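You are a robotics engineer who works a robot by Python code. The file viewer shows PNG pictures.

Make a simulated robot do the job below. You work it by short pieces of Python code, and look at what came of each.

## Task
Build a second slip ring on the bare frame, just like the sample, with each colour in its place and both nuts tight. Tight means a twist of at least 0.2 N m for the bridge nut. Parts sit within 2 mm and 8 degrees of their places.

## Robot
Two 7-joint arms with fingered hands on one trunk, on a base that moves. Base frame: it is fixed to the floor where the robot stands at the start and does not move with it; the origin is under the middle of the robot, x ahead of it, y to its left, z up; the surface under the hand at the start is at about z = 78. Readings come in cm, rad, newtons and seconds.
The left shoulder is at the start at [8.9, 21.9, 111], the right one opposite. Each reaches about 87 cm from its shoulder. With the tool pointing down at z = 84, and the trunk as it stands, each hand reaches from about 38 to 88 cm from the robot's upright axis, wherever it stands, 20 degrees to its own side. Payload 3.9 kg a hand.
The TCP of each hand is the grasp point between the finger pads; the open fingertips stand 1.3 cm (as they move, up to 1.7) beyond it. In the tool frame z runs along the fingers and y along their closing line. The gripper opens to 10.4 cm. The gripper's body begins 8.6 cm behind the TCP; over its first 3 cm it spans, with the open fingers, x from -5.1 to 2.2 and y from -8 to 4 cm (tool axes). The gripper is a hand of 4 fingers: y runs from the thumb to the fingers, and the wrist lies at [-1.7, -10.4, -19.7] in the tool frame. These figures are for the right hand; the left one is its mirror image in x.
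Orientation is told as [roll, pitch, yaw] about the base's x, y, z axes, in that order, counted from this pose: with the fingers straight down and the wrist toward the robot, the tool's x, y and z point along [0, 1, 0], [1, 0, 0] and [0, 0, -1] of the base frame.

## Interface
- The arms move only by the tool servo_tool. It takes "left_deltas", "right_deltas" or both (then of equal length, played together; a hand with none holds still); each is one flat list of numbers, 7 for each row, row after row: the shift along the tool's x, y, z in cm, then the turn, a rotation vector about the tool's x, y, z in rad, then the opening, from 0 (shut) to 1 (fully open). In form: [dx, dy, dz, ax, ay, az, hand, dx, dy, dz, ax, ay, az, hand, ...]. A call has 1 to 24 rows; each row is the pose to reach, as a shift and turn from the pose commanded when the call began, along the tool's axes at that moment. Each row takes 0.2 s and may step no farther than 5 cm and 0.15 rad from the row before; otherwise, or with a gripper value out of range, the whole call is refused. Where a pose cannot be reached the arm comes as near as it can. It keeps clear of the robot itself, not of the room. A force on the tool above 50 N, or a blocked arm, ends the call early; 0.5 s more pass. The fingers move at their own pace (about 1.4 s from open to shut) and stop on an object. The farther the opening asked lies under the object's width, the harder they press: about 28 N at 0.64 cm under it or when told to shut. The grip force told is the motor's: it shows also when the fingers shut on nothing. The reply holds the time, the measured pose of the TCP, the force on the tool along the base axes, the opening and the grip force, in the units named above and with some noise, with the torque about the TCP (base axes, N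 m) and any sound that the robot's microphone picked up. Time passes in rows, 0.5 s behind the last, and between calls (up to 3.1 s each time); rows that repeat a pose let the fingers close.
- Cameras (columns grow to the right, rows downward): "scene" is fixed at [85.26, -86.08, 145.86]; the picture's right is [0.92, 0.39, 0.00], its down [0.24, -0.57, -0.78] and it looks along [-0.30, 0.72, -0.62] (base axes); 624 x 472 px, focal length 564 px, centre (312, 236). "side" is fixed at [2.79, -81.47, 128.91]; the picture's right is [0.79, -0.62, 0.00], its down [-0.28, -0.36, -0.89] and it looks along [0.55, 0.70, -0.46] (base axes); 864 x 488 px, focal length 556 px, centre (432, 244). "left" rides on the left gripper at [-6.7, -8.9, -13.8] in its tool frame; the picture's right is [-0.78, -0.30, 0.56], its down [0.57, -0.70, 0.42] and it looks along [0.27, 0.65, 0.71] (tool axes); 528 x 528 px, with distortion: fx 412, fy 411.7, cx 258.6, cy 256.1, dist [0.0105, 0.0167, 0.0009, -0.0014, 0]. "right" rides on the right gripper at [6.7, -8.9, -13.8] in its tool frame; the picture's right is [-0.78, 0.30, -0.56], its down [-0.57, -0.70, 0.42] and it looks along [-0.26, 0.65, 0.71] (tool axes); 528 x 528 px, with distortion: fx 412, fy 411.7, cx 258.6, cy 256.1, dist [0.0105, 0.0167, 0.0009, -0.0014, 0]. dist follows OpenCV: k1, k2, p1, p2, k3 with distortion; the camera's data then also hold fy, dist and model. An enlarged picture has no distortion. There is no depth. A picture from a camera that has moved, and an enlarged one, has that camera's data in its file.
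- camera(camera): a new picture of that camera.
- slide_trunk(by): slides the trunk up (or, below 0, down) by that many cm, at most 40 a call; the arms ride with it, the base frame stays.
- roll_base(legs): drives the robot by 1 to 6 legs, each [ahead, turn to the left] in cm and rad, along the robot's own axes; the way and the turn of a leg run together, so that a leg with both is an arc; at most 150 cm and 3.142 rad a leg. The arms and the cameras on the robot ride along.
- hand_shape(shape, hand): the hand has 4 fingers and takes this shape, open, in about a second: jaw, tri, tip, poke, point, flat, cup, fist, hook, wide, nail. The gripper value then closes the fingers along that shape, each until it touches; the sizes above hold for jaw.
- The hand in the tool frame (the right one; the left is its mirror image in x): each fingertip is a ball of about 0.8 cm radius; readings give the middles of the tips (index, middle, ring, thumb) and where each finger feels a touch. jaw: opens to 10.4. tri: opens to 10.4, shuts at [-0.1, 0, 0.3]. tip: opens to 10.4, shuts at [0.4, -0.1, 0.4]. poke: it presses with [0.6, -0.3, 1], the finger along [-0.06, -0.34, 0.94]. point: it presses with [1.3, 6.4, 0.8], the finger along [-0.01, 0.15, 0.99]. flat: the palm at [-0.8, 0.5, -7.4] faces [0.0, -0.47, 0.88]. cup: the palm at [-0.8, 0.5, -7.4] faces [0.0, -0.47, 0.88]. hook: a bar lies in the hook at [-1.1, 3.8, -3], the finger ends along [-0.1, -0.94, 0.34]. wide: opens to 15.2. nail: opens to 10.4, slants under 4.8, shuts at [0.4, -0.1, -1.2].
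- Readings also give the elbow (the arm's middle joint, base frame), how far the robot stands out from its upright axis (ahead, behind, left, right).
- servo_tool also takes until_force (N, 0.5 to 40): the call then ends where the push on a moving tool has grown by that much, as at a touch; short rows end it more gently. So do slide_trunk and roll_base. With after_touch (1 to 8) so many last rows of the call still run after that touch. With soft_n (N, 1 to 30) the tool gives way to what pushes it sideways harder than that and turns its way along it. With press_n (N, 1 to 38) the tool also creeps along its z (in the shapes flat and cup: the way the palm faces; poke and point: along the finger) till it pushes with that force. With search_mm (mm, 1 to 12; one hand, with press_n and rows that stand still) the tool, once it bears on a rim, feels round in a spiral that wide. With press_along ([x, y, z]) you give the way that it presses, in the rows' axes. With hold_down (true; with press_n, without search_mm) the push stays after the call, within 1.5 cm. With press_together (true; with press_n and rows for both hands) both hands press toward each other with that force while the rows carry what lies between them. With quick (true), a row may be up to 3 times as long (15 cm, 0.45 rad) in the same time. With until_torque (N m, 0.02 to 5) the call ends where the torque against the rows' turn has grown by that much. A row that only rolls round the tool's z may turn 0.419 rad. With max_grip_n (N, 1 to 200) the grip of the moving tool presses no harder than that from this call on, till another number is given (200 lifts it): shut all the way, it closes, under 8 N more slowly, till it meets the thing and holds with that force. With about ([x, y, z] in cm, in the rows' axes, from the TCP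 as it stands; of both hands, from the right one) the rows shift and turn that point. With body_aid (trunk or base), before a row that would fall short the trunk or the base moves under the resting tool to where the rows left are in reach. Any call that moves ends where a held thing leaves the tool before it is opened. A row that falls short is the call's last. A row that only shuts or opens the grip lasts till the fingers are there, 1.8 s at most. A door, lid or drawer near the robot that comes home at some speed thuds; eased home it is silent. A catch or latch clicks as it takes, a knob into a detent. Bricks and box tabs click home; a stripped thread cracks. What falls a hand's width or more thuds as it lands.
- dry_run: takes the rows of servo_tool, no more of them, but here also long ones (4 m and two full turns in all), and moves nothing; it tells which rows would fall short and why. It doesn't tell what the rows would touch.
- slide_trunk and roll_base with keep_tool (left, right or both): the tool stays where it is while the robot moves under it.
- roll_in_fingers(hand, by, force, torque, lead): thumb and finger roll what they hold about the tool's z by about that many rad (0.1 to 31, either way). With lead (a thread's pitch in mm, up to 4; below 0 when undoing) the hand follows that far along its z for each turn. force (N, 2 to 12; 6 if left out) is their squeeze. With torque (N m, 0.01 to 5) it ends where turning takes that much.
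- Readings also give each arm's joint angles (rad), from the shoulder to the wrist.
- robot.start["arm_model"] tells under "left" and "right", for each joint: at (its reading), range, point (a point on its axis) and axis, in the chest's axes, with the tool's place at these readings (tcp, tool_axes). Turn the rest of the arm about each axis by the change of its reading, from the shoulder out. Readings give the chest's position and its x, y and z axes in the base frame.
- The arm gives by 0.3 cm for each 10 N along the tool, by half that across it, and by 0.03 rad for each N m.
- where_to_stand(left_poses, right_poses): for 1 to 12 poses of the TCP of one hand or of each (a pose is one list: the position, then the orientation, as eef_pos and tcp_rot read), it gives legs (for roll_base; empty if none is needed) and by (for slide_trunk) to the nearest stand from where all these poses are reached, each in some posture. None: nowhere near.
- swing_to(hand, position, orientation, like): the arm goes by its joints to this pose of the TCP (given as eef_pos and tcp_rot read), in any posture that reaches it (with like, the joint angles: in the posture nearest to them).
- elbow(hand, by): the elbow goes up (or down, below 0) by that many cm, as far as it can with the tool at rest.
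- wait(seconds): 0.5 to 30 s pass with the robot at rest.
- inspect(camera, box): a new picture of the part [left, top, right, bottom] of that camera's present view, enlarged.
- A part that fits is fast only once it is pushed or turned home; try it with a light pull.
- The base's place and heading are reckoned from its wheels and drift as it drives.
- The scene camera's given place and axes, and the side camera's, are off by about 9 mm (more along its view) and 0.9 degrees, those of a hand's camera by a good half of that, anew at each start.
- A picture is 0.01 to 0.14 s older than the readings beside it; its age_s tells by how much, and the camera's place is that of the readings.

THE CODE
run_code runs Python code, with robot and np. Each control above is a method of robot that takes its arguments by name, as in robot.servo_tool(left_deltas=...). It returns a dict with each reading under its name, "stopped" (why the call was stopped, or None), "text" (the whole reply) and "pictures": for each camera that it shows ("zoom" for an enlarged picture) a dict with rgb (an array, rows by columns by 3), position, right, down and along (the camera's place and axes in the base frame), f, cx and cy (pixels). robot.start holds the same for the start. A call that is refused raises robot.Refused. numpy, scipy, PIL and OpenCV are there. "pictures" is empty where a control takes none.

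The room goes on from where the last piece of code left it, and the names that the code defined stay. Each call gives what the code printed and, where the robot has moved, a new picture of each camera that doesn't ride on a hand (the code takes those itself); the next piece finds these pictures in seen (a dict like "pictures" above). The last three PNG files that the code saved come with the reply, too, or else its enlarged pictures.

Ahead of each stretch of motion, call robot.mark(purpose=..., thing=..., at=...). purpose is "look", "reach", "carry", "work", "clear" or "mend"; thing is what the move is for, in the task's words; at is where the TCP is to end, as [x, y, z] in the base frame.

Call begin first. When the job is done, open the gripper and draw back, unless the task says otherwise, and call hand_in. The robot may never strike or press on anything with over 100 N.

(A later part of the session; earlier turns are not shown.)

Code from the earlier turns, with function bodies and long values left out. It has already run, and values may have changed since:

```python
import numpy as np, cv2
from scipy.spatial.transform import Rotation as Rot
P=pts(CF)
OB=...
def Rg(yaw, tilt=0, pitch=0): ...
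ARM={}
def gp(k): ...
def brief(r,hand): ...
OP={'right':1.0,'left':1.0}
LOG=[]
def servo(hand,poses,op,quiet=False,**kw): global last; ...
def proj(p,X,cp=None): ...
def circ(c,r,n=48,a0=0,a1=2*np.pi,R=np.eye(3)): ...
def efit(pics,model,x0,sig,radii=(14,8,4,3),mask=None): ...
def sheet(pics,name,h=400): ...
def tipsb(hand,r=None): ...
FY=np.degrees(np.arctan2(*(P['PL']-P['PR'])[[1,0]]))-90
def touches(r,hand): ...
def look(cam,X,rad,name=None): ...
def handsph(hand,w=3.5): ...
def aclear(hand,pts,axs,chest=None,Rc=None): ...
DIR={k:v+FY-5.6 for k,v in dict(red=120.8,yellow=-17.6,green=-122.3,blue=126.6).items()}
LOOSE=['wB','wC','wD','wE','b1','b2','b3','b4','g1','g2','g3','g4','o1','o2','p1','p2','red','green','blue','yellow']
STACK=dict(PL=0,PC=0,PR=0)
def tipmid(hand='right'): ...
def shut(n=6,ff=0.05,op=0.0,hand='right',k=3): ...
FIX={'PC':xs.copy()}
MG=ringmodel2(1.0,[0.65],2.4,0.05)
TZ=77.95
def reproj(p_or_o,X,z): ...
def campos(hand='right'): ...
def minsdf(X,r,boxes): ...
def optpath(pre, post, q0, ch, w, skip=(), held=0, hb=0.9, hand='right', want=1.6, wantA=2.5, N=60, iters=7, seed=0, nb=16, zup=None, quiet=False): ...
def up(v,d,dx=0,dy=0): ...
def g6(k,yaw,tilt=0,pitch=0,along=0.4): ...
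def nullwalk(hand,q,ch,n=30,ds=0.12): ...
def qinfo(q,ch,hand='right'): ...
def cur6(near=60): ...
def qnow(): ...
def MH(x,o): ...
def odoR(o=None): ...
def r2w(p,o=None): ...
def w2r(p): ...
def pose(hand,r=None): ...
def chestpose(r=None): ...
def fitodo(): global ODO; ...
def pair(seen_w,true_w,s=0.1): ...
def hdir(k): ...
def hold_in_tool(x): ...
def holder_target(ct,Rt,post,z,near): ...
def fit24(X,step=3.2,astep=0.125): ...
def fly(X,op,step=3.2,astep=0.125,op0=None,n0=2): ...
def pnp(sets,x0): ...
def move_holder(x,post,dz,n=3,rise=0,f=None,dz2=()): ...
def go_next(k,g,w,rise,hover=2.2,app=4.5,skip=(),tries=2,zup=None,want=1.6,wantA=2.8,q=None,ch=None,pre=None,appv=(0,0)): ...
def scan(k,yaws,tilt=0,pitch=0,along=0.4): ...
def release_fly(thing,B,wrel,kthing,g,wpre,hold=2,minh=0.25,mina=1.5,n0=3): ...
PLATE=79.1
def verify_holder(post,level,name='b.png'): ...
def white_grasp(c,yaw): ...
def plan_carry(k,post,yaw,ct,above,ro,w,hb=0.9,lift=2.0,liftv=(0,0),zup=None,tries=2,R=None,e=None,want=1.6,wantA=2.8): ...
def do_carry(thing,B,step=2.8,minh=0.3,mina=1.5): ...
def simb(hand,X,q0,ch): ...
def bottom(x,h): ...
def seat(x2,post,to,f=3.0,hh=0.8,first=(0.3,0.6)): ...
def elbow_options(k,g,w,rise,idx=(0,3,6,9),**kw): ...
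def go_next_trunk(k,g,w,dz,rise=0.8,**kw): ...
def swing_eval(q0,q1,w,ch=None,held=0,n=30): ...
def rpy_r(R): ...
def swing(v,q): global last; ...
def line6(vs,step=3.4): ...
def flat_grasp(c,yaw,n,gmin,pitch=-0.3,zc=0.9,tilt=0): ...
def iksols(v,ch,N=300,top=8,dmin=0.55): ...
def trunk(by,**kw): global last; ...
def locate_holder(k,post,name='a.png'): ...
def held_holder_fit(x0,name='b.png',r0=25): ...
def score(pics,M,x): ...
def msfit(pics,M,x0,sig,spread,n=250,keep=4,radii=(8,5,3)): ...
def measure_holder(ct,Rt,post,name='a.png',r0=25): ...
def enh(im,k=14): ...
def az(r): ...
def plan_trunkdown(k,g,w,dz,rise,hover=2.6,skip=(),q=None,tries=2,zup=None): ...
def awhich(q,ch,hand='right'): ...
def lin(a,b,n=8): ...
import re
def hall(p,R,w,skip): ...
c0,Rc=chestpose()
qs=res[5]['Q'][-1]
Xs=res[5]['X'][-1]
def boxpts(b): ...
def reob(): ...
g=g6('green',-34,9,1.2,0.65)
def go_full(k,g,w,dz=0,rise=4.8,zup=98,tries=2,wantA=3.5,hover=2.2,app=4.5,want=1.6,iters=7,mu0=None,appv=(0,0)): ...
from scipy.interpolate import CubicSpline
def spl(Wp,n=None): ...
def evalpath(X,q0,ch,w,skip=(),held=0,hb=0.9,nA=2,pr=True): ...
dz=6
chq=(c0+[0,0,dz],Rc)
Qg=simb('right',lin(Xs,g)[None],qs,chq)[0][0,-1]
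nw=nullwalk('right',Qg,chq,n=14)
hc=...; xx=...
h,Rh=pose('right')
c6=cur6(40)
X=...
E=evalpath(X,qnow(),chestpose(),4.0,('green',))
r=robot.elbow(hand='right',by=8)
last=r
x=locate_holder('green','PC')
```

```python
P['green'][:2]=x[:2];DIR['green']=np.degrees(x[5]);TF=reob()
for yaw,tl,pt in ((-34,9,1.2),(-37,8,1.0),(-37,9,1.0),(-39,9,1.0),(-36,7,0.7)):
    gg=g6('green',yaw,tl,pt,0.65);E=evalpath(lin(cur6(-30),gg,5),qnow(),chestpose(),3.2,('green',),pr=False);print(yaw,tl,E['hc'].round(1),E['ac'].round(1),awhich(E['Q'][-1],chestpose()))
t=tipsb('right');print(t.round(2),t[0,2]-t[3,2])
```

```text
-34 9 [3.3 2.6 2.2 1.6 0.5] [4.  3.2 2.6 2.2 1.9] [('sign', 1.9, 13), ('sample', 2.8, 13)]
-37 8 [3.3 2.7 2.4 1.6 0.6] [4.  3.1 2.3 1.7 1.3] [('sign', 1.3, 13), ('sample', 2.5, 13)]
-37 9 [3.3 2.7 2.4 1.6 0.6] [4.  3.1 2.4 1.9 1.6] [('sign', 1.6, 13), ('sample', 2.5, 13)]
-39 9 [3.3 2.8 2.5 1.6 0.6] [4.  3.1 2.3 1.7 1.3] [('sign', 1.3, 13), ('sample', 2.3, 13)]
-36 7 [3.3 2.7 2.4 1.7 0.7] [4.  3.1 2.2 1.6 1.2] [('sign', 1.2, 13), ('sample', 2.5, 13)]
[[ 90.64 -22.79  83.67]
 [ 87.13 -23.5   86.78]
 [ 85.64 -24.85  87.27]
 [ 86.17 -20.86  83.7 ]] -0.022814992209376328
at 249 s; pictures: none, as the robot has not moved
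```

```python
c=P['green']+0.65*hdir('green');Rr=Rg(-35,9,1.0);mid,_=tipmid();tgt=np.r_[c[:2],TZ+0.9]-Rr@mid;h,Rh=pose('right');d=h[2]-tgt[2];print(d,h-tgt)
ps=[(tgt+np.r_[(h-tgt)[:2]*s,z],Rr) for s,z in ((0.7,4.1),(0.4,3.6),(0.15,3.1),(0,2.6),(0,2.1),(0,1.6),(0,1.15),(0,0.7),(0,0.35),(0,0.1),(0,-0.15),(0,-0.4),(0,-0.65))]
r=servo('right',ps,OP['right'],until_force=3);t=tipsb('right');hts=t[[0,3],2]-TZ
print(touches(r,'right'),hts.round(2),((t[0]+t[3])[:2]/2-c[:2]).round(2),awhich(qnow(),chestpose()))
sheet([look('right',c,3.2),look('scene',np.r_[88,-23,80],5),look('side',np.r_[80,-13,93],8)],'a.png',360)
```

```text
4.835708886688479 [-0.27484298 -0.82381012  4.83570889]
t 252.1 stop stopped in row 13 (right hand): the force on the tool changed by as much as was asked; the commanded pose now lies on the row's line, as far along as the tool got pos [88.04, -22.28, 77.44] rot [  8.9   0.9 -35.1] F [-0.6, -0.9, 0.6] T [0.03, 0.0, -0.03] open 3.22 grip 0.0 tips [0.92, 2.14, -1.17] [0.0, -2.42, -1.25] elb [44.55, -26.4, 107.56] q [-0.065, 0.857, -0.103, 1.199, 0.295, -0.822, 1.417] chest [11.15, 3.8, 126.86]
['right_touch: [[0.4, 1.86, -0.46], -, -, -]'] [0.76 0.76] [-0.03  0.02] [('sign', 1.8, 13), ('sample', 2.3, 13)]
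at 252 s; pictures: scene, side, a.png
```

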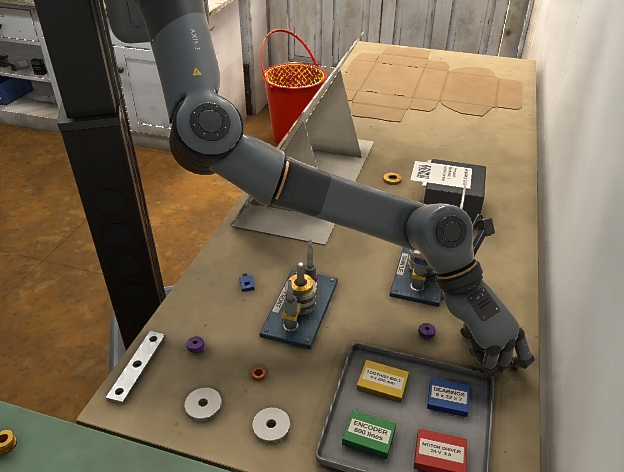

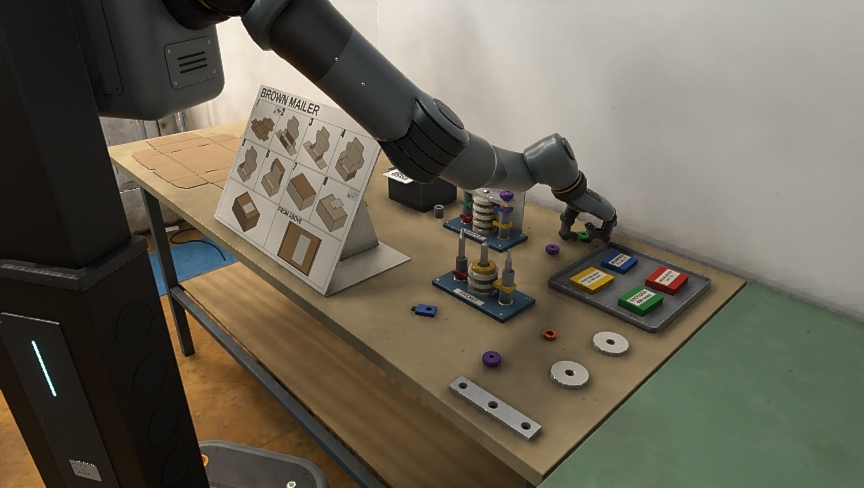

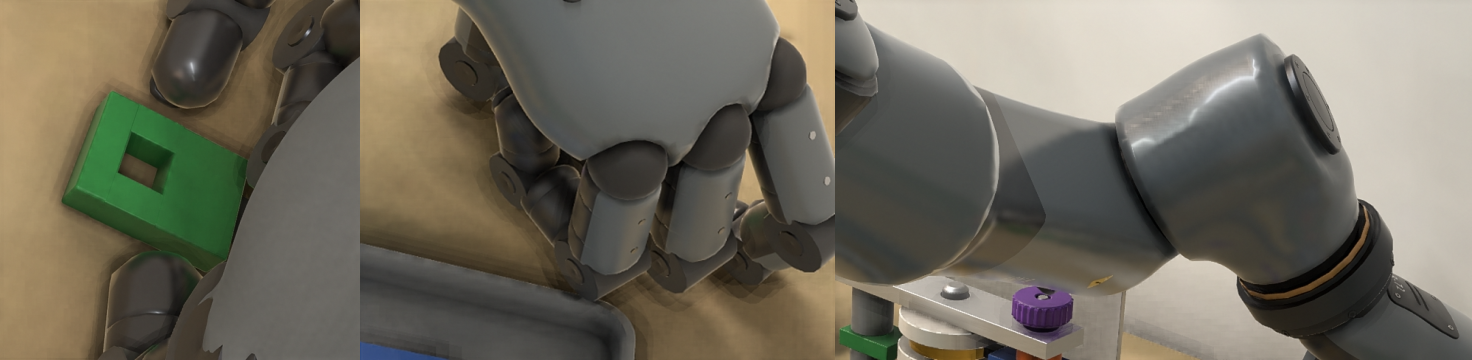

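```python
r=shut(5,ff=0.06);print(tipsb('right').round(2))
xh=held_holder_fit(np.r_[P['green'][:2],78.68,0,0,np.radians(DIR['green'])],'a.png')
ct,Rt=hold_in_tool(xh);print(ct.round(2),Rt.round(2))
e=holder_target(ct,Rt,'PL',90.8,0);print(e.round(1))
```

```text
t 253.2 stop None pos [87.91, -22.2, 77.44] rot [  8.8   0.9 -35.1] F [-0.2, 0.6, 0.5] T [0.02, 0.01, 0.04] open 2.08 grip 4.8 tips [0.86, 1.46, -1.17] [0.05, -2.01, -1.43] elb [44.55, -26.4, 107.56] q [-0.065, 0.855, -0.103, 1.199, 0.291, -0.824, 1.419] chest [11.16, 3.79, 126.86]
['right_touch: [[0.82, 0.91, -1.21], -, -, [0.1, -1.49, -1.14]]'] gap 1.97
[[ 90.07 -21.48  78.7 ]
 [ 87.22 -22.62  81.85]
 [ 85.73 -23.93  82.49]
 [ 86.74 -20.21  78.89]]
held [ 88.78 -20.26  78.88] [  -9.1    5.5 -126. ] [0.68]
[ 1.16 -0.3  -1.28] [[-0.94 -0.02  0.33]
 [-0.03  1.   -0.03]
 [-0.33 -0.03 -0.94]]
[ 58.  -19.7  89.2   7.3  19.4   1.6]
at 253 s; pictures: scene, side, a.png
```

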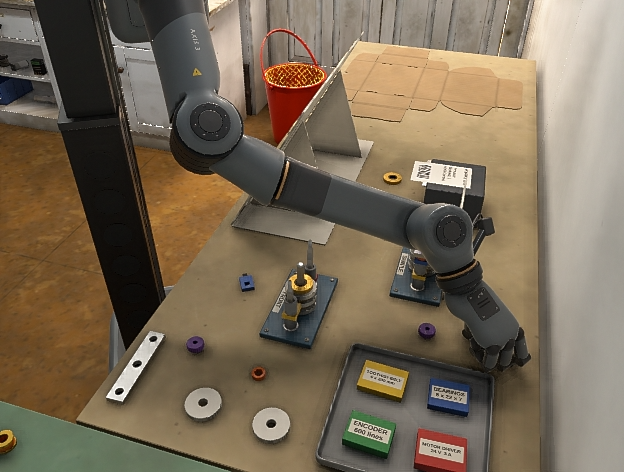

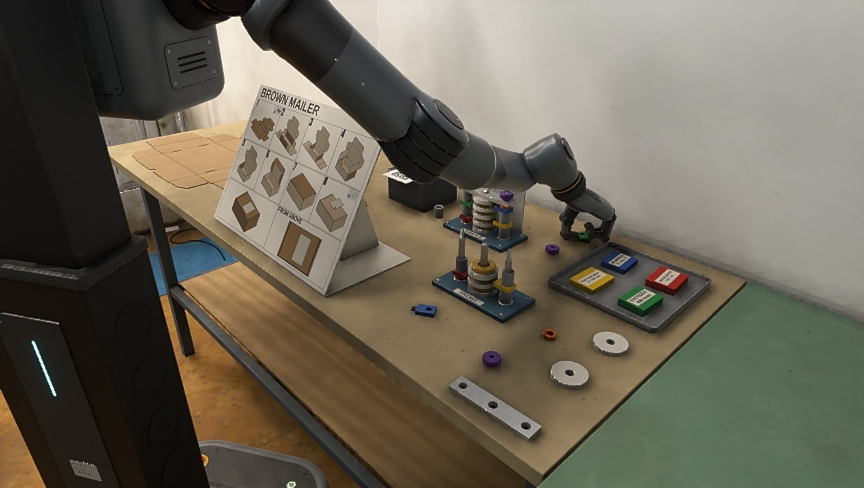

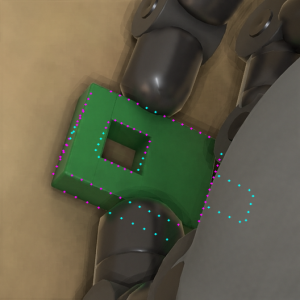

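```python
x0=np.r_[88.8,-20.3,78.72,0,0,np.radians(-124)];cc=x0[:3]+0.5*np.array([np.cos(x0[5]),np.sin(x0[5]),0])
a=look('right',cc,2.4);b=look('side',cc,2.6)
xa,q=efit([a],MH,x0,[.4,.4,0.06,.01,.01,0.15],radii=(25,14,8,4,3));print(xa[:3].round(2),np.degrees(xa[3:]).round(1),q)
ov=a['ov'];xb,q=efit([b],MH,xa,[.3,.3,0.1,.05,.05,0.05],radii=(10,6,4,3));print(xb[:3].round(2),np.degrees(xb[3:]).round(1),q)
sheet([a,b],'a.png',520)
```

```text
[ 88.78 -20.3   78.85] [  -0.3    0.5 -119. ] [0.65]
[ 88.62 -20.34  78.81] [   1.1    0.6 -117.6] [0.9]
at 253 s; pictures: a.png
```

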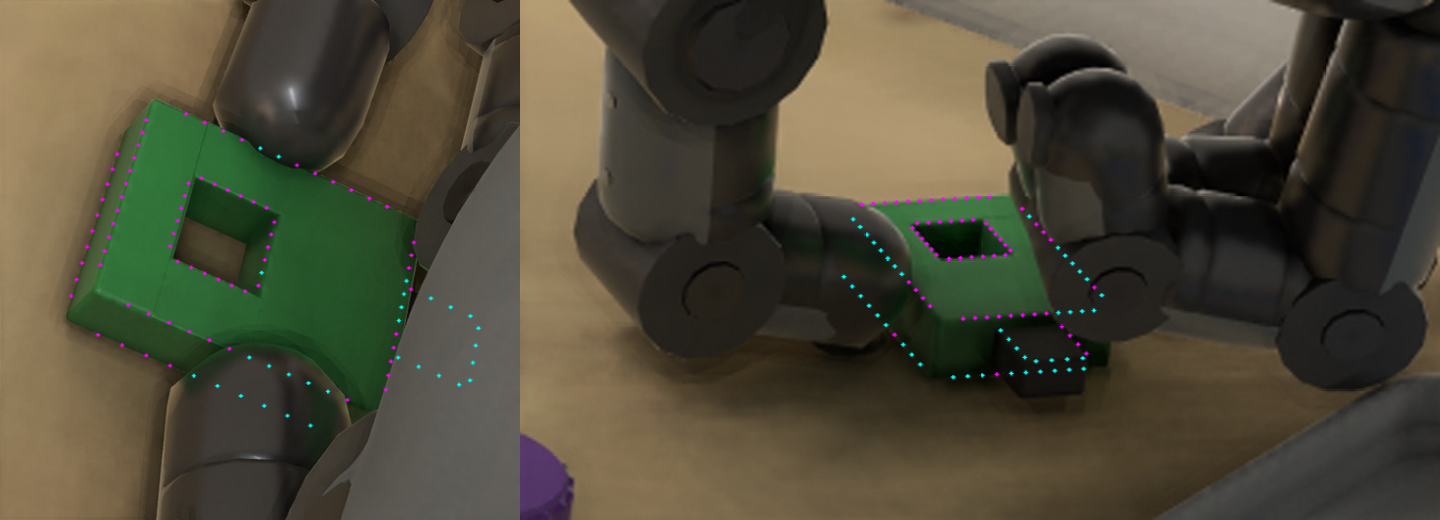

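```python
xh=np.r_[xa[:2],78.70,0,0,np.radians(-118.6)];ct,Rt=hold_in_tool(xh);print(ct.round(2),Rt.round(2))
LOOSE.remove('green');TF=reob()
e=holder_target(ct,Rt,'PL',90.8,0);print(e.round(1))
for dt in (0,-4,-9):
    R=Rg(e[3],e[4]+dt,e[5]);print(dt,[(z,hall(np.r_[P['PL'][:2],z]-R@ct,R,2.0,('table','PL'))[0][1:]) for z in (87.5,87,86.5,86)])
for t in LOG:
    m=re.search(r'right_touch: (.*)',t)
    if m:
        s=m.group(1)
        parts=re.findall(r'\[[^\[\]]*\]|-(?=[,\]])',s)
        if len(parts)==4 and (parts[1]!='-' or parts[2]!='-') and 'right_shape: nail' in t: print(re.search(r'time: ([\d.]+)',t).group(1),re.search(r'right_eef_pos: (.*)',t).group(1),re.search(r'right_tcp_rot: (.*)',t).group(1),s)
print(handsph('right',2.0).round(1))
```

```text
[ 1.09 -0.27 -1.1 ] [[-0.98  0.1   0.15]
 [ 0.1   0.99 -0.02]
 [-0.15 -0.   -0.99]]
[ 57.9 -19.9  89.5   0.    8.8   0.9]
0 [(87.5, (1.0, [-3.5, 1.8, -3.9, 1.2])), (87, (0.5, [-3.5, 1.8, -3.9, 1.2])), (86.5, (0.2, [-3.5, 1.8, -3.9, 1.2])), (86, (-0.1, [-3.4, 0.6, -4.4, 1.1]))]
-4 [(87.5, (1.3, [-3.5, 1.8, -3.9, 1.2])), (87, (0.8, [-3.5, 1.8, -3.9, 1.2])), (86.5, (0.4, [-3.5, 1.8, -3.9, 1.2])), (86, (0.1, [-3.5, 1.8, -3.9, 1.2]))]
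-9 [(87.5, (1.7, [-3.5, 1.8, -3.9, 1.2])), (87, (1.2, [-3.5, 1.8, -3.9, 1.2])), (86.5, (0.8, [-3.5, 1.8, -3.9, 1.2])), (86, (0.4, [-3.5, 1.8, -3.9, 1.2]))]
116.2 [57.14, -20.33, 85.98] [-0.305, -0.153, 3.091] [-, [-1.16, 0.4, -2.28], -, -]
201.7 [58.27, -29.21, 85.67] [-0.349, -0.094, 2.272] [[0.52, 0.71, -0.75], [-0.8, 0.03, -2.77], -, [0.05, -1.24, -1.05]]
203.4 [58.12, -29.08, 85.9] [-0.349, -0.094, 2.272] [-, [-0.74, 0.01, -2.39], -, -]
[[  0.9   1.7  -1.    0.8]
 [  1.    2.5  -1.5   1. ]
 [  1.    3.2  -2.    1.2]
 [  1.    3.2  -2.    1.2]
 [  1.1   4.   -3.2   1.2]
 [  1.2   4.7  -4.4   1.2]
 [  1.2   4.7  -4.4   1.2]
 [  1.2   4.1  -5.7   1.2]
 [  1.2   3.6  -7.    1.2]
 [  1.2   3.   -8.3   1.2]
 [  0.   -1.9  -1.1   0.9]
 [  0.   -2.7  -1.6   1.1]
 [  0.   -3.5  -2.1   1.4]
 [  0.   -3.5  -2.1   1.4]
 [  0.   -3.5  -3.3   1.4]
 [  0.   -3.5  -4.5   1.5]
 [  0.   -3.5  -5.7   1.6]
 [  0.   -3.5  -5.7   1.6]
 [  0.   -4.   -7.6   1.7]
 [  0.   -4.5  -9.5   1.8]
 [ -1.1   3.   -8.3   1.2]
 [ -1.1   2.8  -6.7   1.2]
 [ -1.1   2.5  -5.1   1.2]
 [ -1.1   2.3  -3.5   1.2]
 [ -1.1   2.3  -3.5   1.1]
 [ -1.1   1.1  -3.8   1.1]
 [ -1.1  -0.1  -4.2   1.1]
 [ -1.   -0.2  -5.7   0.8]
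 [ -3.7   3.   -8.    1.2]
 [ -3.6   2.6  -6.6   1.2]
 [ -3.6   2.2  -5.3   1.2]
 [ -3.5   1.8  -3.9   1.2]
 [ -3.5   1.8  -3.9   1.1]
 [ -3.4   0.6  -4.4   1.1]
 [ -3.2  -0.6  -5.    1.1]
 [ -3.   -0.5  -6.4   0.8]
 [ -3.2   1.8  -9.4   1.9]
 [ -3.2   0.2  -9.9   1.9]
 [ -3.2  -1.4 -10.4   2. ]
 [ -3.2  -2.9 -11.    2. ]
 [ -3.2  -4.5 -11.5   2. ]
 [ -1.4   1.8  -9.4   1.9]
 [ -1.4   0.2  -9.9   1.9]
 [ -1.4  -1.4 -10.4   2. ]
 [ -1.4  -2.9 -11.    2. ]
 [ -1.4  -4.5 -11.5   2. ]
 [  0.3   1.8  -9.4   1.9]
 [  0.3   0.2  -9.9   1.9]
 [  0.3  -1.4 -10.4   2. ]
 [  0.3  -2.9 -11.    2. ]
 [  0.3  -4.5 -11.5   2. ]
 [ -1.7  -5.8 -13.6   3.4]
 [ -1.7  -8.  -16.6   3.5]
 [ -1.7 -10.4 -19.7   4.1]
 [  7.   -9.6 -14.6   1.9]
 [  5.2  -9.1 -14.6   1.6]
 [  3.3  -8.5 -14.5   1.2]
 [  1.5  -8.  -14.5   0.9]]
at 253 s; pictures: none, as the robot has not moved
```

```python
def plan2(e,w,held,hb=0.9,lift=2.0,liftv=(0,0),zup=91,tries=2,want=1.6,wantA=2.8,mu0=None,near=None,iters=7,down=4.5,dzt=0):
    c,Rc=chestpose();ch=(c+[0,0,dzt],Rc);c6=up(cur6(e[3] if near is None else near),dzt);best=None
    for sd in range(tries):
        r2=optpath([c6,up(c6,lift,*liftv)],[up(e,1.2),e],qnow(),ch,w,held=held,hb=hb,iters=iters,N=50,seed=sd,zup=zup,want=want,wantA=wantA,mu0=mu0)
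        if best is None or r2['cost']<best['cost']: best=r2
    Q=simb('right',lin(e,up(e,-down),4)[None],best['Q'][-1],ch)[0][0,-1];print('down',qinfo(Q,ch),'rows',[len(p) for p in fit24(best['X'],2.8)]);best['e']=e
    print(best['X'].round(0)[::3]);print(best['hc'].round(1));print(best['ac'].round(1));return best
B=plan2(e,2.0,2.2,lift=2.4,liftv=(0,-0.2),zup=92,mu0=[0,0,1,-3,0,0,0,0,-2,0,0,0],tries=2)
```

```text
hand start 0.3 mid 2.2 end 1.5 | arm 1.9@0/23 | lim 0.02 j4 | err 0.1 | zmax 91 | q [-0.94  0.07  0.48  2.47  0.53 -1.03  0.24]
hand start 0.3 mid 2.2 end 1.5 | arm 1.9@0/23 | lim 0.02 j4 | err 0.1 | zmax 91 | q [-0.93  0.06  0.49  2.47  0.53 -1.04  0.23]
down q [-0.88  0.    0.45  2.35  0.49 -0.96  0.16] elbow [ 13. -22. 106.] arm 7.3 lim 0.16 rows [16]
[[ 88. -21.  77. -35.   9.   1.]
 [ 88. -22.  81. -33.   9.   1.]
 [ 86. -22.  84. -30.   8.   1.]
 [ 82. -22.  85. -25.   8.   1.]
 [ 76. -22.  87. -20.   9.   1.]
 [ 69. -21.  89. -13.   9.   1.]
 [ 62. -20.  91.  -5.   9.   1.]
 [ 58. -20.  91.   0.   9.   1.]]
[0.3 2.2 2.3 2.2 2.2 2.3 2.8 3.5 4.4 5.7 6.  6.  5.9 5.4 5.4 6.  4.9 3.5
 3.  2.8 2.8 2.6 1.5]
[1.9 2.2 2.7 3.5 4.5 5.7 6.  6.  6.  6.  6.  6.  6.  6.  6.  6.  6.  6.
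 6.  6.  6.  6.  6. ]
at 253 s; pictures: none, as the robot has not moved
```

```python
B=plan2(e,2.0,2.2,lift=0.6,zup=89,mu0=[0,0,1,-2,0,0,0,0,-2,0,0,0],tries=2,dzt=5)
assert B['lim']>0.08 and B['hc'].min()>1.3 and B['ac'].min()>2
robot.mark(purpose='carry',thing='green holder',at=[float(v) for v in w2r(e[:3]-[0,0,4.4])])
r=trunk(5);print(touches(r,'right'))
assert not r['stopped'] and r['right_gripper_force']>2.5
B['X'][0]=cur6(-30);r=fly(B['X'],0.0,2.8)
xa,xf,pics=measure_holder(ct,Rt,'PL')
```

```text
hand start 3.3 mid 3.2 end 1.5 | arm 3.3@0/23 | lim 0.14 j4 | err 0.0 | zmax 94 | q [-0.93  0.08  0.4   2.33  0.48 -0.89  0.24]
hand start 3.3 mid 3.0 end 1.5 | arm 3.3@0/23 | lim 0.14 j4 | err 0.0 | zmax 94 | q [-0.93  0.08  0.4   2.33  0.48 -0.89  0.23]
down q [-0.87  0.04  0.38  2.21  0.45 -0.81  0.17] elbow [ 14. -22. 111.] arm 7.9 lim 0.28 rows [16]
[[ 88. -21.  82. -35.   9.   1.]
 [ 87. -21.  85. -33.   8.   1.]
 [ 82. -21.  89. -25.   7.   1.]
 [ 77. -21.  92. -17.   7.   1.]
 [ 71. -21.  94. -11.   7.   1.]
 [ 66. -21.  94.  -6.   8.   1.]
 [ 61. -20.  93.  -2.   9.   1.]
 [ 58. -20.  91.   0.   9.   1.]]
[3.3 3.7 4.  4.5 5.3 6.  6.  6.  6.  6.  6.  6.  6.  6.  6.  6.  6.  6.
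 6.  3.7 3.2 2.6 1.5]
[3.3 3.7 4.6 6.  6.  6.  6.  6.  6.  6.  6.  6.  6.  6.  6.  6.  6.  6.
 6.  6.  6.  6.  6. ]
t 254.4 stop None pos [88.03, -22.31, 82.36] rot [  8.8   0.9 -35.1] F [0.8, 0.5, 0.6] T [0.0, 0.01, -0.01] open 1.74 grip 4.9 tips [0.89, 1.42, -1.18] [-0.05, -1.83, -1.33] elb [44.44, -26.22, 112.27] q [-0.065, 0.852, -0.101, 1.196, 0.288, -0.822, 1.417] chest [11.15, 3.67, 131.93]
['right_touch: [[0.7, 0.9, -1.1], -, -, [0.08, -1.18, -1.23]]']
t 258.0 stop None pos [57.34, -20.44, 89.58] rot [ 9.2  0.7 -1. ] F [0.7, 0.2, 0.2] T [-0.01, 0.06, 0.0] open 1.73 grip 4.7 tips [0.89, 1.42, -1.18] [-0.05, -1.83, -1.33] elb [14.22, -31.79, 119.15] q [-1.098, 0.394, 0.26, 2.314, 0.375, -0.674, 0.63] chest [11.27, 3.65, 131.74]
['right_touch: [[0.65, 0.86, -1.03], -, -, [0.09, -1.22, -1.24]]'] gap 1.79 miss [ 0.    0.19  0.04 -0.54  0.4  -0.17]
hand  [ 57.65 -18.8   90.85] [ -8.6  -3.8 -86.5] [0.53] offset [0.02 0.23] moved in hand [ 0.04  0.01 -0.  ]
fixed [ 57.77 -18.96  90.46] [ -6.1  -5.7 -84.2] [0.43, 0.72] [np.float64(20.7), np.float64(16.9), np.float64(16.3), np.float64(17.0)] offset [0.13 0.06]
at 258 s; pictures: scene, side, a.png
```

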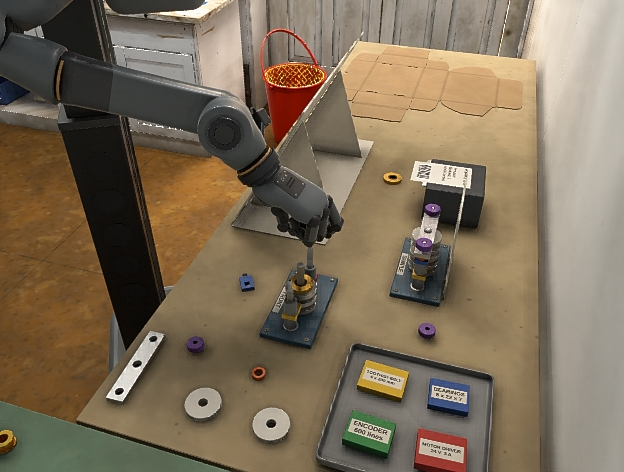

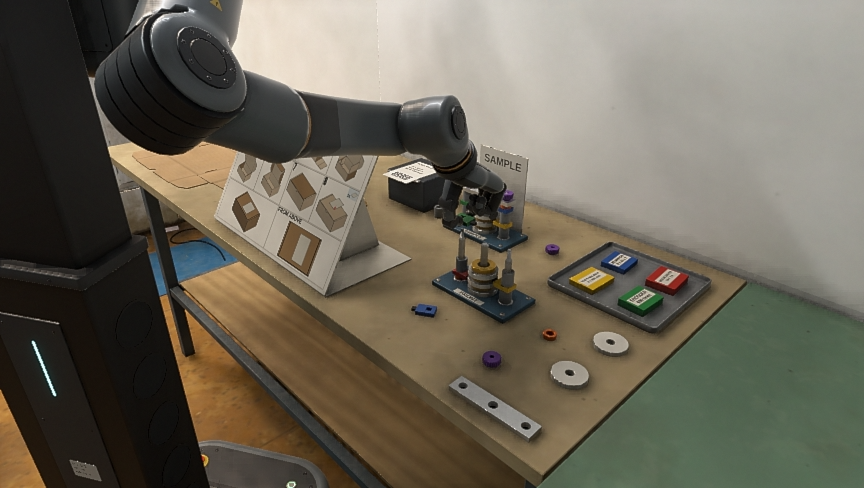

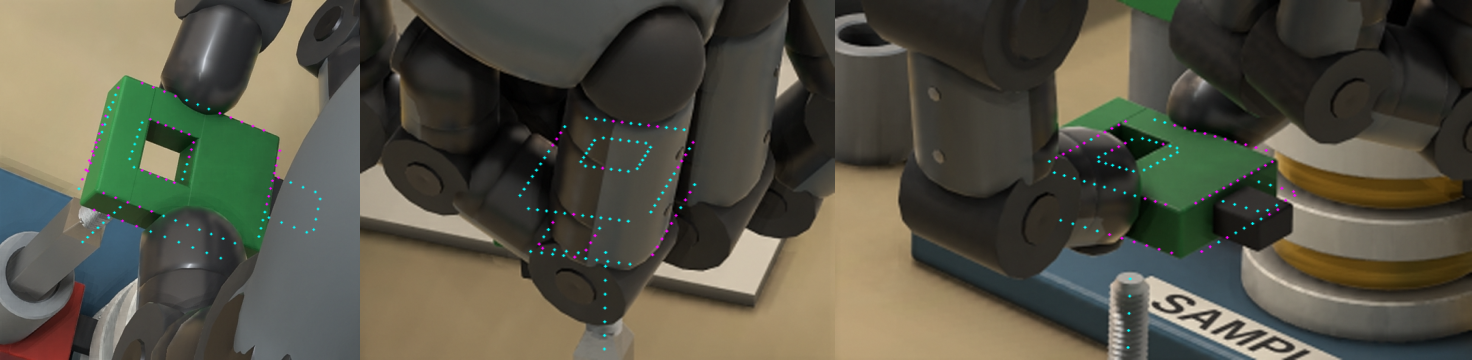

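```python
def pivot_starts(ct,Rt,angs):
    h,Rh=pose('right');t=np.array(last['right_fingertips'],float)[[0,3]];ax_=t[0]-t[1];ax_/=np.linalg.norm(ax_);m=t.mean(0)+[0,0,0.1];o=[]
    for an in angs:
        Q=Rot.from_rotvec(ax_*np.radians(an)).as_matrix();Rw=Rh@Q@Rt;c_=h+Rh@(m+Q@(ct-m));n=Rw[:,2]
        tv=np.cross([0,0,1],n);tv=tv/(np.linalg.norm(tv)+1e-9)*np.arccos(n[2]);Rz=Rot.from_rotvec(tv).as_matrix().T@Rw
        o.append(np.r_[c_,tv[:2],np.arctan2(Rz[1,0],Rz[0,0])])
    return o
def multi(pics,starts,sig,spread,n=80):
    out=[]
    for s in starts:
        x,q,sc=msfit(pics,MH,s,sig,np.array(spread),n=n,keep=2);out.append((score(pics,MH,x),x,q))
    out.sort(key=lambda o:-o[0])
    for o in out[:3]: print(round(o[0],1),o[1][:3].round(2),np.degrees(o[1][3:]).round(1),o[2])
    x,q=efit(pics,MH,out[0][1],sig,radii=(3,));return x
cc=xa[:3]+[0,-0.6,-0.5];a=look('right',cc,2.6);b=look('side',cc,2.3)
st=pivot_starts(ct,Rt,range(-35,36,7))
xs=multi([b],st,[.3,.3,.3,.1,.1,.1],[.12,.12,.15,.04,.04,.05])
xa=multi([a],st,[.3,.3,.1,.1,.1,.1],[.12,.12,.08,.04,.04,.05])
sheet([a,b],'a.png',520)
```

```text
17.8 [ 57.64 -18.82  90.63] [  2.5  -2.1 -80.1] [0.76]
17.5 [ 57.6  -18.87  90.66] [  2.1  -2.8 -80. ] [0.75]
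17.4 [ 57.61 -18.85  90.64] [  2.2  -2.7 -80. ] [0.83]
18.7 [ 57.56 -18.89  91.07] [  3.2  -2.1 -80.5] [0.85]
17.5 [ 57.57 -18.9   91.05] [  1.9  -2.2 -81.2] [0.69]
17.5 [ 57.5  -18.86  91.17] [  1.2  -1.3 -81.3] [0.7]
at 258 s; pictures: a.png
```

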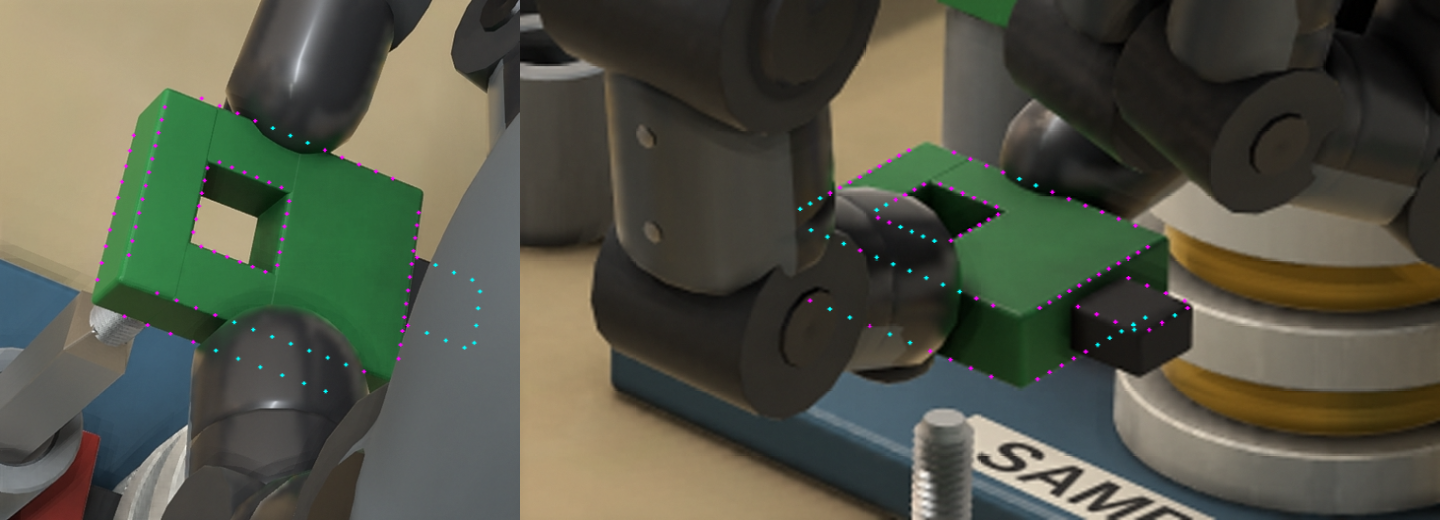

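```python
w=look('right',np.r_[P['PL'][:2],85.5],4.2)
xg,q=efit([w],MG,np.r_[FIX['PL'],PLATE+4.0,0,0,0,0],[.5,.5,0.02,1e-4,1e-4,0.002,0.02],radii=(20,12,6,3));print('spacer',xg.round(2),q)
def postpts(xy):
    Rz=Rot.from_euler('z',FY,degrees=True).as_matrix();o=[]
    for sx in(-1,1):
        for sy in(-1,1): o+=[np.r_[xy,0]+Rz@[0.39*sx,0.39*sy,z] for z in np.linspace(83.5,86.5,8)]
    o+=[np.r_[xy+0.3*np.array([np.cos(t),np.sin(t)]),88.4] for t in np.linspace(0,6.28,16)]
    return np.array(o)
X=postpts(FIX['PL']);w['ov']=(np.r_[w['ov'][0],proj(w,X)],np.r_[w['ov'][1],np.zeros(len(X),bool)])
w2=look('right',np.r_[P['PL'][:2],87.5],1.6);w2['ov']=(proj(w2,X),np.zeros(len(X),bool))
s2=look('side',np.r_[P['PL'][:2],87.5],1.6);s2['ov']=(proj(s2,X),np.zeros(len(X),bool))
sheet([w,w2,s2],'a.png',460);print(campos())
for z in (90.5,90.65,90.8,90.95):
    print(z,reproj(campos(),xa[:3],z).round(2),reproj(np.array(b['position']),xs[:3],z).round(2))
```

```text
spacer [ 5.796e+01 -1.898e+01  8.310e+01 -0.000e+00  0.000e+00  0.000e+00
  3.000e-02] [0.7]
[ 48.77766108 -15.29464674 105.13401389]
90.5 [ 57.92 -19.04  90.5 ] [ 57.83 -18.61  90.5 ]
90.65 [ 57.83 -19.    90.65] [ 57.61 -18.86  90.65]
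90.8 [ 57.73 -18.97  90.8 ] [ 57.4 -19.1  90.8]
90.95 [ 57.64 -18.93  90.95] [ 57.18 -19.35  90.95]
at 258 s; pictures: a.png
```

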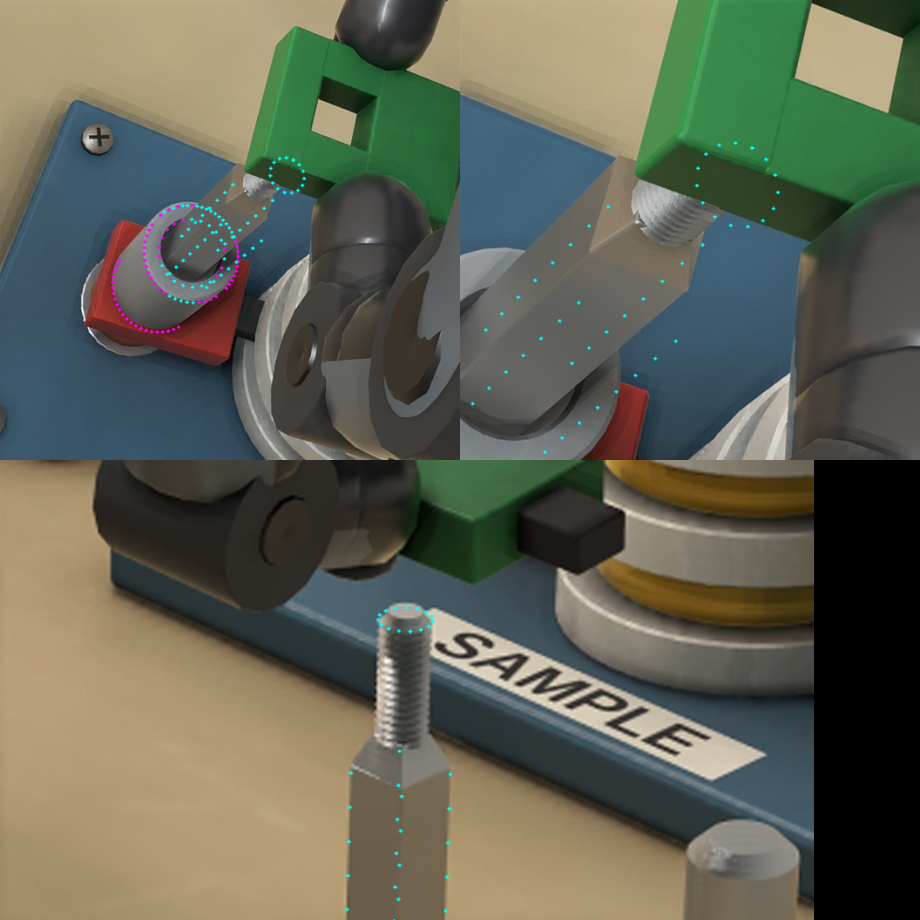

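```python
print(FIX['PL']);xm=np.r_[57.47,-19.03,90.76,np.radians([4.0,-2.2,-80.2])]
r=move_holder(xm,'PL',-1.15,3,f=2.5,dz2=(0.4,0.8,1.2,1.6,2.0,2.35,2.65,2.95,3.2))
cc=np.r_[FIX['PL']+[0,-0.6],86.2];a=look('right',cc,3.0);b=look('side',cc,3.0);c_=look('scene',cc,3.5);sheet([a,b,c_],'a.png',400)
```

```text
[ 57.64730042 -19.01856942]
t 260.9 stop None pos [57.39, -20.68, 85.09] rot [ 4.9  2.8 -4.2] F [-1.0, 0.3, 0.9] T [-0.03, -0.01, 0.03] open 1.73 grip 5.1 tips [0.89, 1.42, -1.18] [0.05, -1.9, -1.2] elb [14.86, -29.65, 115.12] q [-0.979, 0.318, 0.192, 2.196, 0.188, -0.74, 0.674] chest [11.24, 3.65, 131.73]
['right_touch: [[0.74, 0.96, -1.13], -, -, [0.13, -1.31, -0.99]]'] down 4.49
at 261 s; pictures: scene, side, a.png
```

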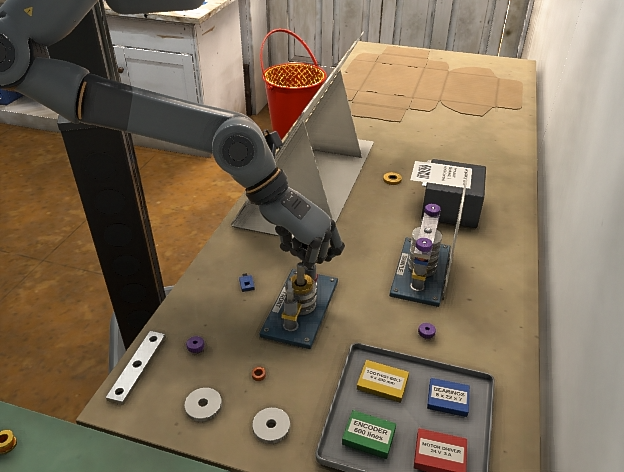

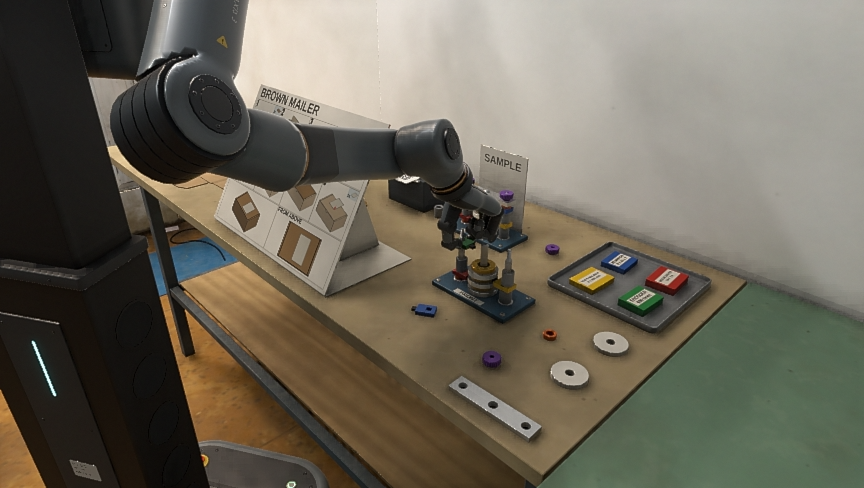

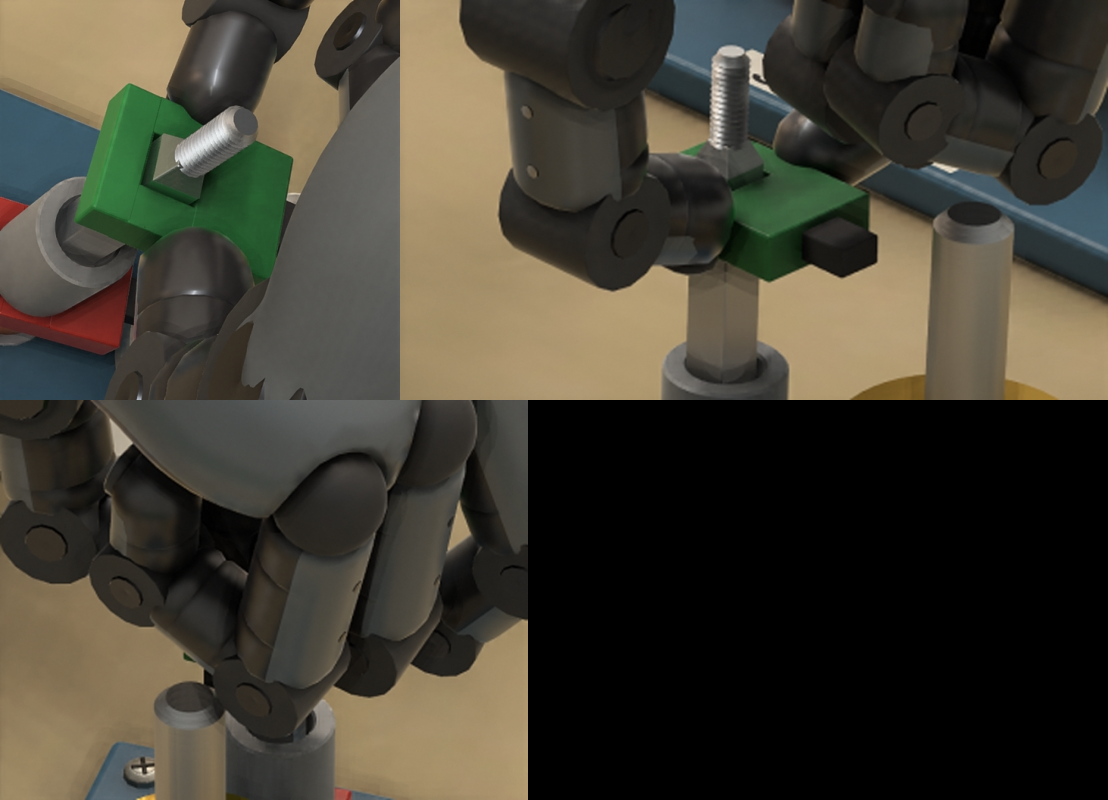

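```python
STACK['PL']=4.8;TF=reob();print(P['g4'])
for tl in (-24,-18,-12,-6,0,8):
    print(tl,end=' ');scan('g4',range(-50,60,10),tl)
for tl in (-12,0,12):
    print(tl,end=' ');scan('g4',range(60,230,10),tl)
for pt in (-10,10):
    print('pitch',pt,end=' ');scan('g4',range(-50,60,10),-10,pt)
sheet([look('scene',np.r_[P['g4'][:2],82],10),look('side',np.r_[P['g4'][:2],82],10)],'a.png',420)
```

```text
[71.53765618  4.82595096 80.45322212]
-24 g4 -50:-1.5box -40:-1.5box -30:-0.9box -20:-0.2box -10:0.1box 0:-0.5box 10:-0.8box 20:-1.2box 30:-1.7box 40:-2.0box 50:-2.3box
-18 g4 -50:-1.3box -40:-1.1box -30:-0.5box -20:0.2box -10:0.9box 0:0.3box 10:-0.2box 20:-0.7box 30:-1.2box 40:-1.6box 50:-2.1box
-12 g4 -50:-1.1box -40:-0.5box -30:0.1box -20:0.7samp -10:0.8samp 0:1.0samp 10:0.5box 20:-0.1box 30:-0.7box 40:-1.4box 50:-1.9box
-6 g4 -50:-0.5box -40:-0.2samp -30:-0.2samp -20:-0.0samp -10:0.3samp 0:0.7samp 10:1.0samp 20:0.4box 30:-0.4box 40:-1.1box 50:-1.7box
0 g4 -50:0.1box -40:-0.5samp -30:-0.8samp -20:-0.7samp -10:-0.4samp 0:-0.1samp 10:0.1samp 20:-0.1samp 30:-0.2samp 40:-0.8box 50:-1.4box
8 g4 -50:0.4box -40:0.0samp -30:-1.0samp -20:-1.5samp -10:-1.4samp 0:-1.2samp 10:-1.1samp 20:-1.4samp 30:-1.5samp 40:-1.6samp 50:-1.6samp
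-12 g4 60:-2.3box 70:-2.6box 80:-2.4box 90:-1.8box 100:-1.1box 110:-0.7samp 120:-0.8box 130:-1.3sign 140:-2.4sign 150:-2.6sign 160:-1.5sign 170:-1.3sign 180:-0.6box 190:-0.2box 200:-0.0box 210:0.1box 220:0.2box
0 g4 60:-1.9box 70:-2.3box 80:-2.5box 90:-2.2box 100:-1.4box 110:-1.9sign 120:-2.8sign 130:-2.4sign 140:-1.8box 150:-1.9box 160:-2.0sign 170:-1.5box 180:-1.1box 190:-1.0box 200:-0.9box 210:-0.8box 220:-0.3box
12 g4 60:-1.6samp 70:-2.0box 80:-2.3box 90:-2.5box 100:-3.6sign 110:-2.3sign 120:-1.9box 130:-2.5box 140:-2.5box 150:-2.5box 160:-2.3box 170:-1.7box 180:-1.7box 190:-1.6box 200:-1.6box 210:-0.9box 220:-1.3box
pitch -10 g4 -50:-0.5box -40:0.1labe -30:0.6labe -20:0.9samp -10:0.9samp 0:1.0samp 10:0.7box 20:0.2box 30:-0.5box 40:-1.0box 50:-1.5box
pitch 10 g4 -50:-0.8samp -40:-0.7samp -30:-0.5samp -20:-0.2samp -10:0.4samp 0:0.8samp 10:0.6box 20:-0.1box 30:-0.7box 40:-1.4box 50:-2.1box
at 261 s; pictures: a.png
```

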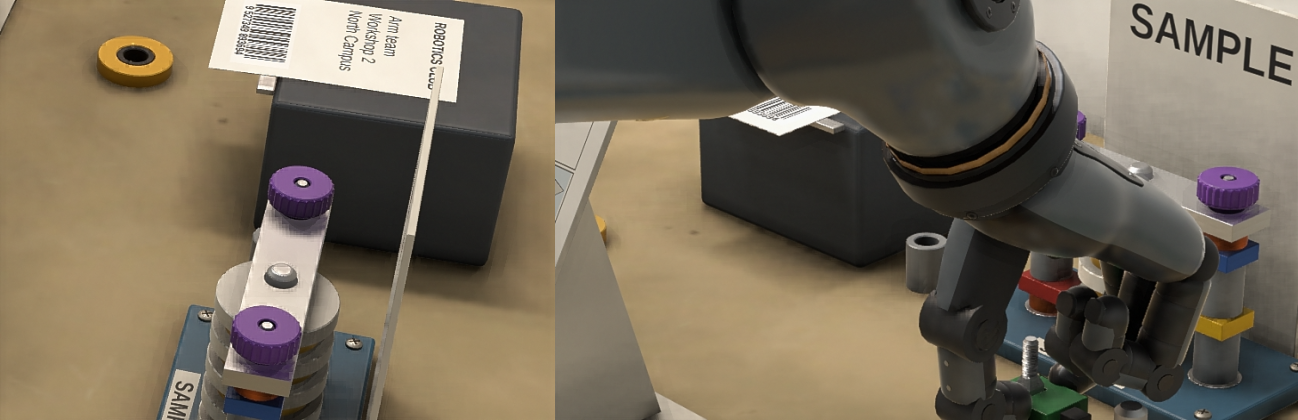

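```python
g=g6('g4',-3,-13.5,-2.0);print(hall(g[:3],Rg(*g[3:]),3.2,('table','g4')))
for dzz in (2.2,4.5,7,9): print(dzz,[hall(g[:3]+[0,dy,dzz],Rg(*g[3:]),3.2,('table','g4'))[0][:2] for dy in (0,0.5,1,1.5)])
res={}
for dz in (0,5):
    res[dz]=go_full('g4',g,3.2,dz,rise=3.6,zup=90,tries=2,wantA=3.0,appv=(-0.3,0.7),mu0=[0,0,-1,2,0,0,0,-3,3,0,0,0]);B=res[dz];print(B['X'].round(0)[::3]);print(B['hc'].round(1));print(B['ac'].round(1))
```

```text
[('box', 1.0, [1.2, 3.0, -8.3, 1.2]), ('sample', 1.1, [-3.5, 1.8, -3.9, 1.2]), ('label', 2.5, [0.0, -4.5, -9.5, 1.8])]
2.2 [('sample', 1.1), ('box', 1.2), ('box', 0.7), ('box', 0.3)]
4.5 [('sample', 1.1), ('sample', 1.6), ('box', 1.4), ('box', 0.9)]
7 [('sample', 1.7), ('sample', 2.1), ('box', 2.2), ('box', 1.7)]
9 [('sample', 3.3), ('sample', 3.5), ('box', 3.3), ('box', 3.0)]
0 [ -3. -14.  -2.] cost 1376 hand 1.0 arm -4.1 [('board', -3.8, 7), ('tri1c', -3.2, 8)] lim -0.00 err 0.0 zmax 98 [-0.09  0.23 -0.22  1.51 -0.51 -1.17  1.03]
[[ 58. -20.  85.  -4.   5.   3.]
 [ 58. -20.  90.  -5.   5.   3.]
 [ 59. -17.  94. -10.   2.   2.]
 [ 60. -12.  97. -13.  -1.   1.]
 [ 62.  -5.  98. -10.  -4.  -0.]
 [ 66.   1.  95.  -6.  -8.  -1.]
 [ 70.   5.  88.  -3. -12.  -2.]
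 [ 72.   4.  81.  -3. -14.  -2.]]
[0.1 0.9 1.3 2.1 3.2 3.3 3.2 3.9 4.9 4.  3.4 3.9 4.9 5.6 5.7 5.8 5.8 5.
 3.7 2.  1.6 1.1]
[ 6.   6.   6.   6.   6.   6.   6.   6.   6.   6.   6.   6.   6.   5.4
  3.9  2.  -0.2 -2.5 -3.5 -3.4 -4.1 -3.4]
5 [ -3. -14.  -2.] cost 1243 hand 1.0 arm -4.1 [('board', -3.7, 8), ('tri1c', -3.3, 8)] lim 0.08 err 0.0 zmax 100 [-0.06  0.2  -0.23  1.32 -0.57 -1.04  1.13]
[[ 58. -20.  90.  -4.   5.   3.]
 [ 58. -19.  93.  -4.   4.   3.]
 [ 59. -15.  97.  -5.   1.   2.]
 [ 62.  -8. 100.  -5.  -3.   1.]
 [ 66.  -1.  99.  -4.  -6.  -0.]
 [ 69.   4.  94.  -3. -10.  -1.]
 [ 71.   5.  86.  -3. -13.  -2.]]
[2.3 3.  4.2 5.2 5.1 5.2 5.9 4.7 4.1 4.6 6.  6.  6.  6.  6.  6.  5.7 3.8
 2.  1.6 1.1]
[ 6.   6.   6.   6.   6.   6.   6.   6.   6.   6.   6.   6.   6.   4.6
  2.8  0.9 -1.2 -3.  -4.  -3.2 -4. ]
at 261 s; pictures: none, as the robot has not moved
```

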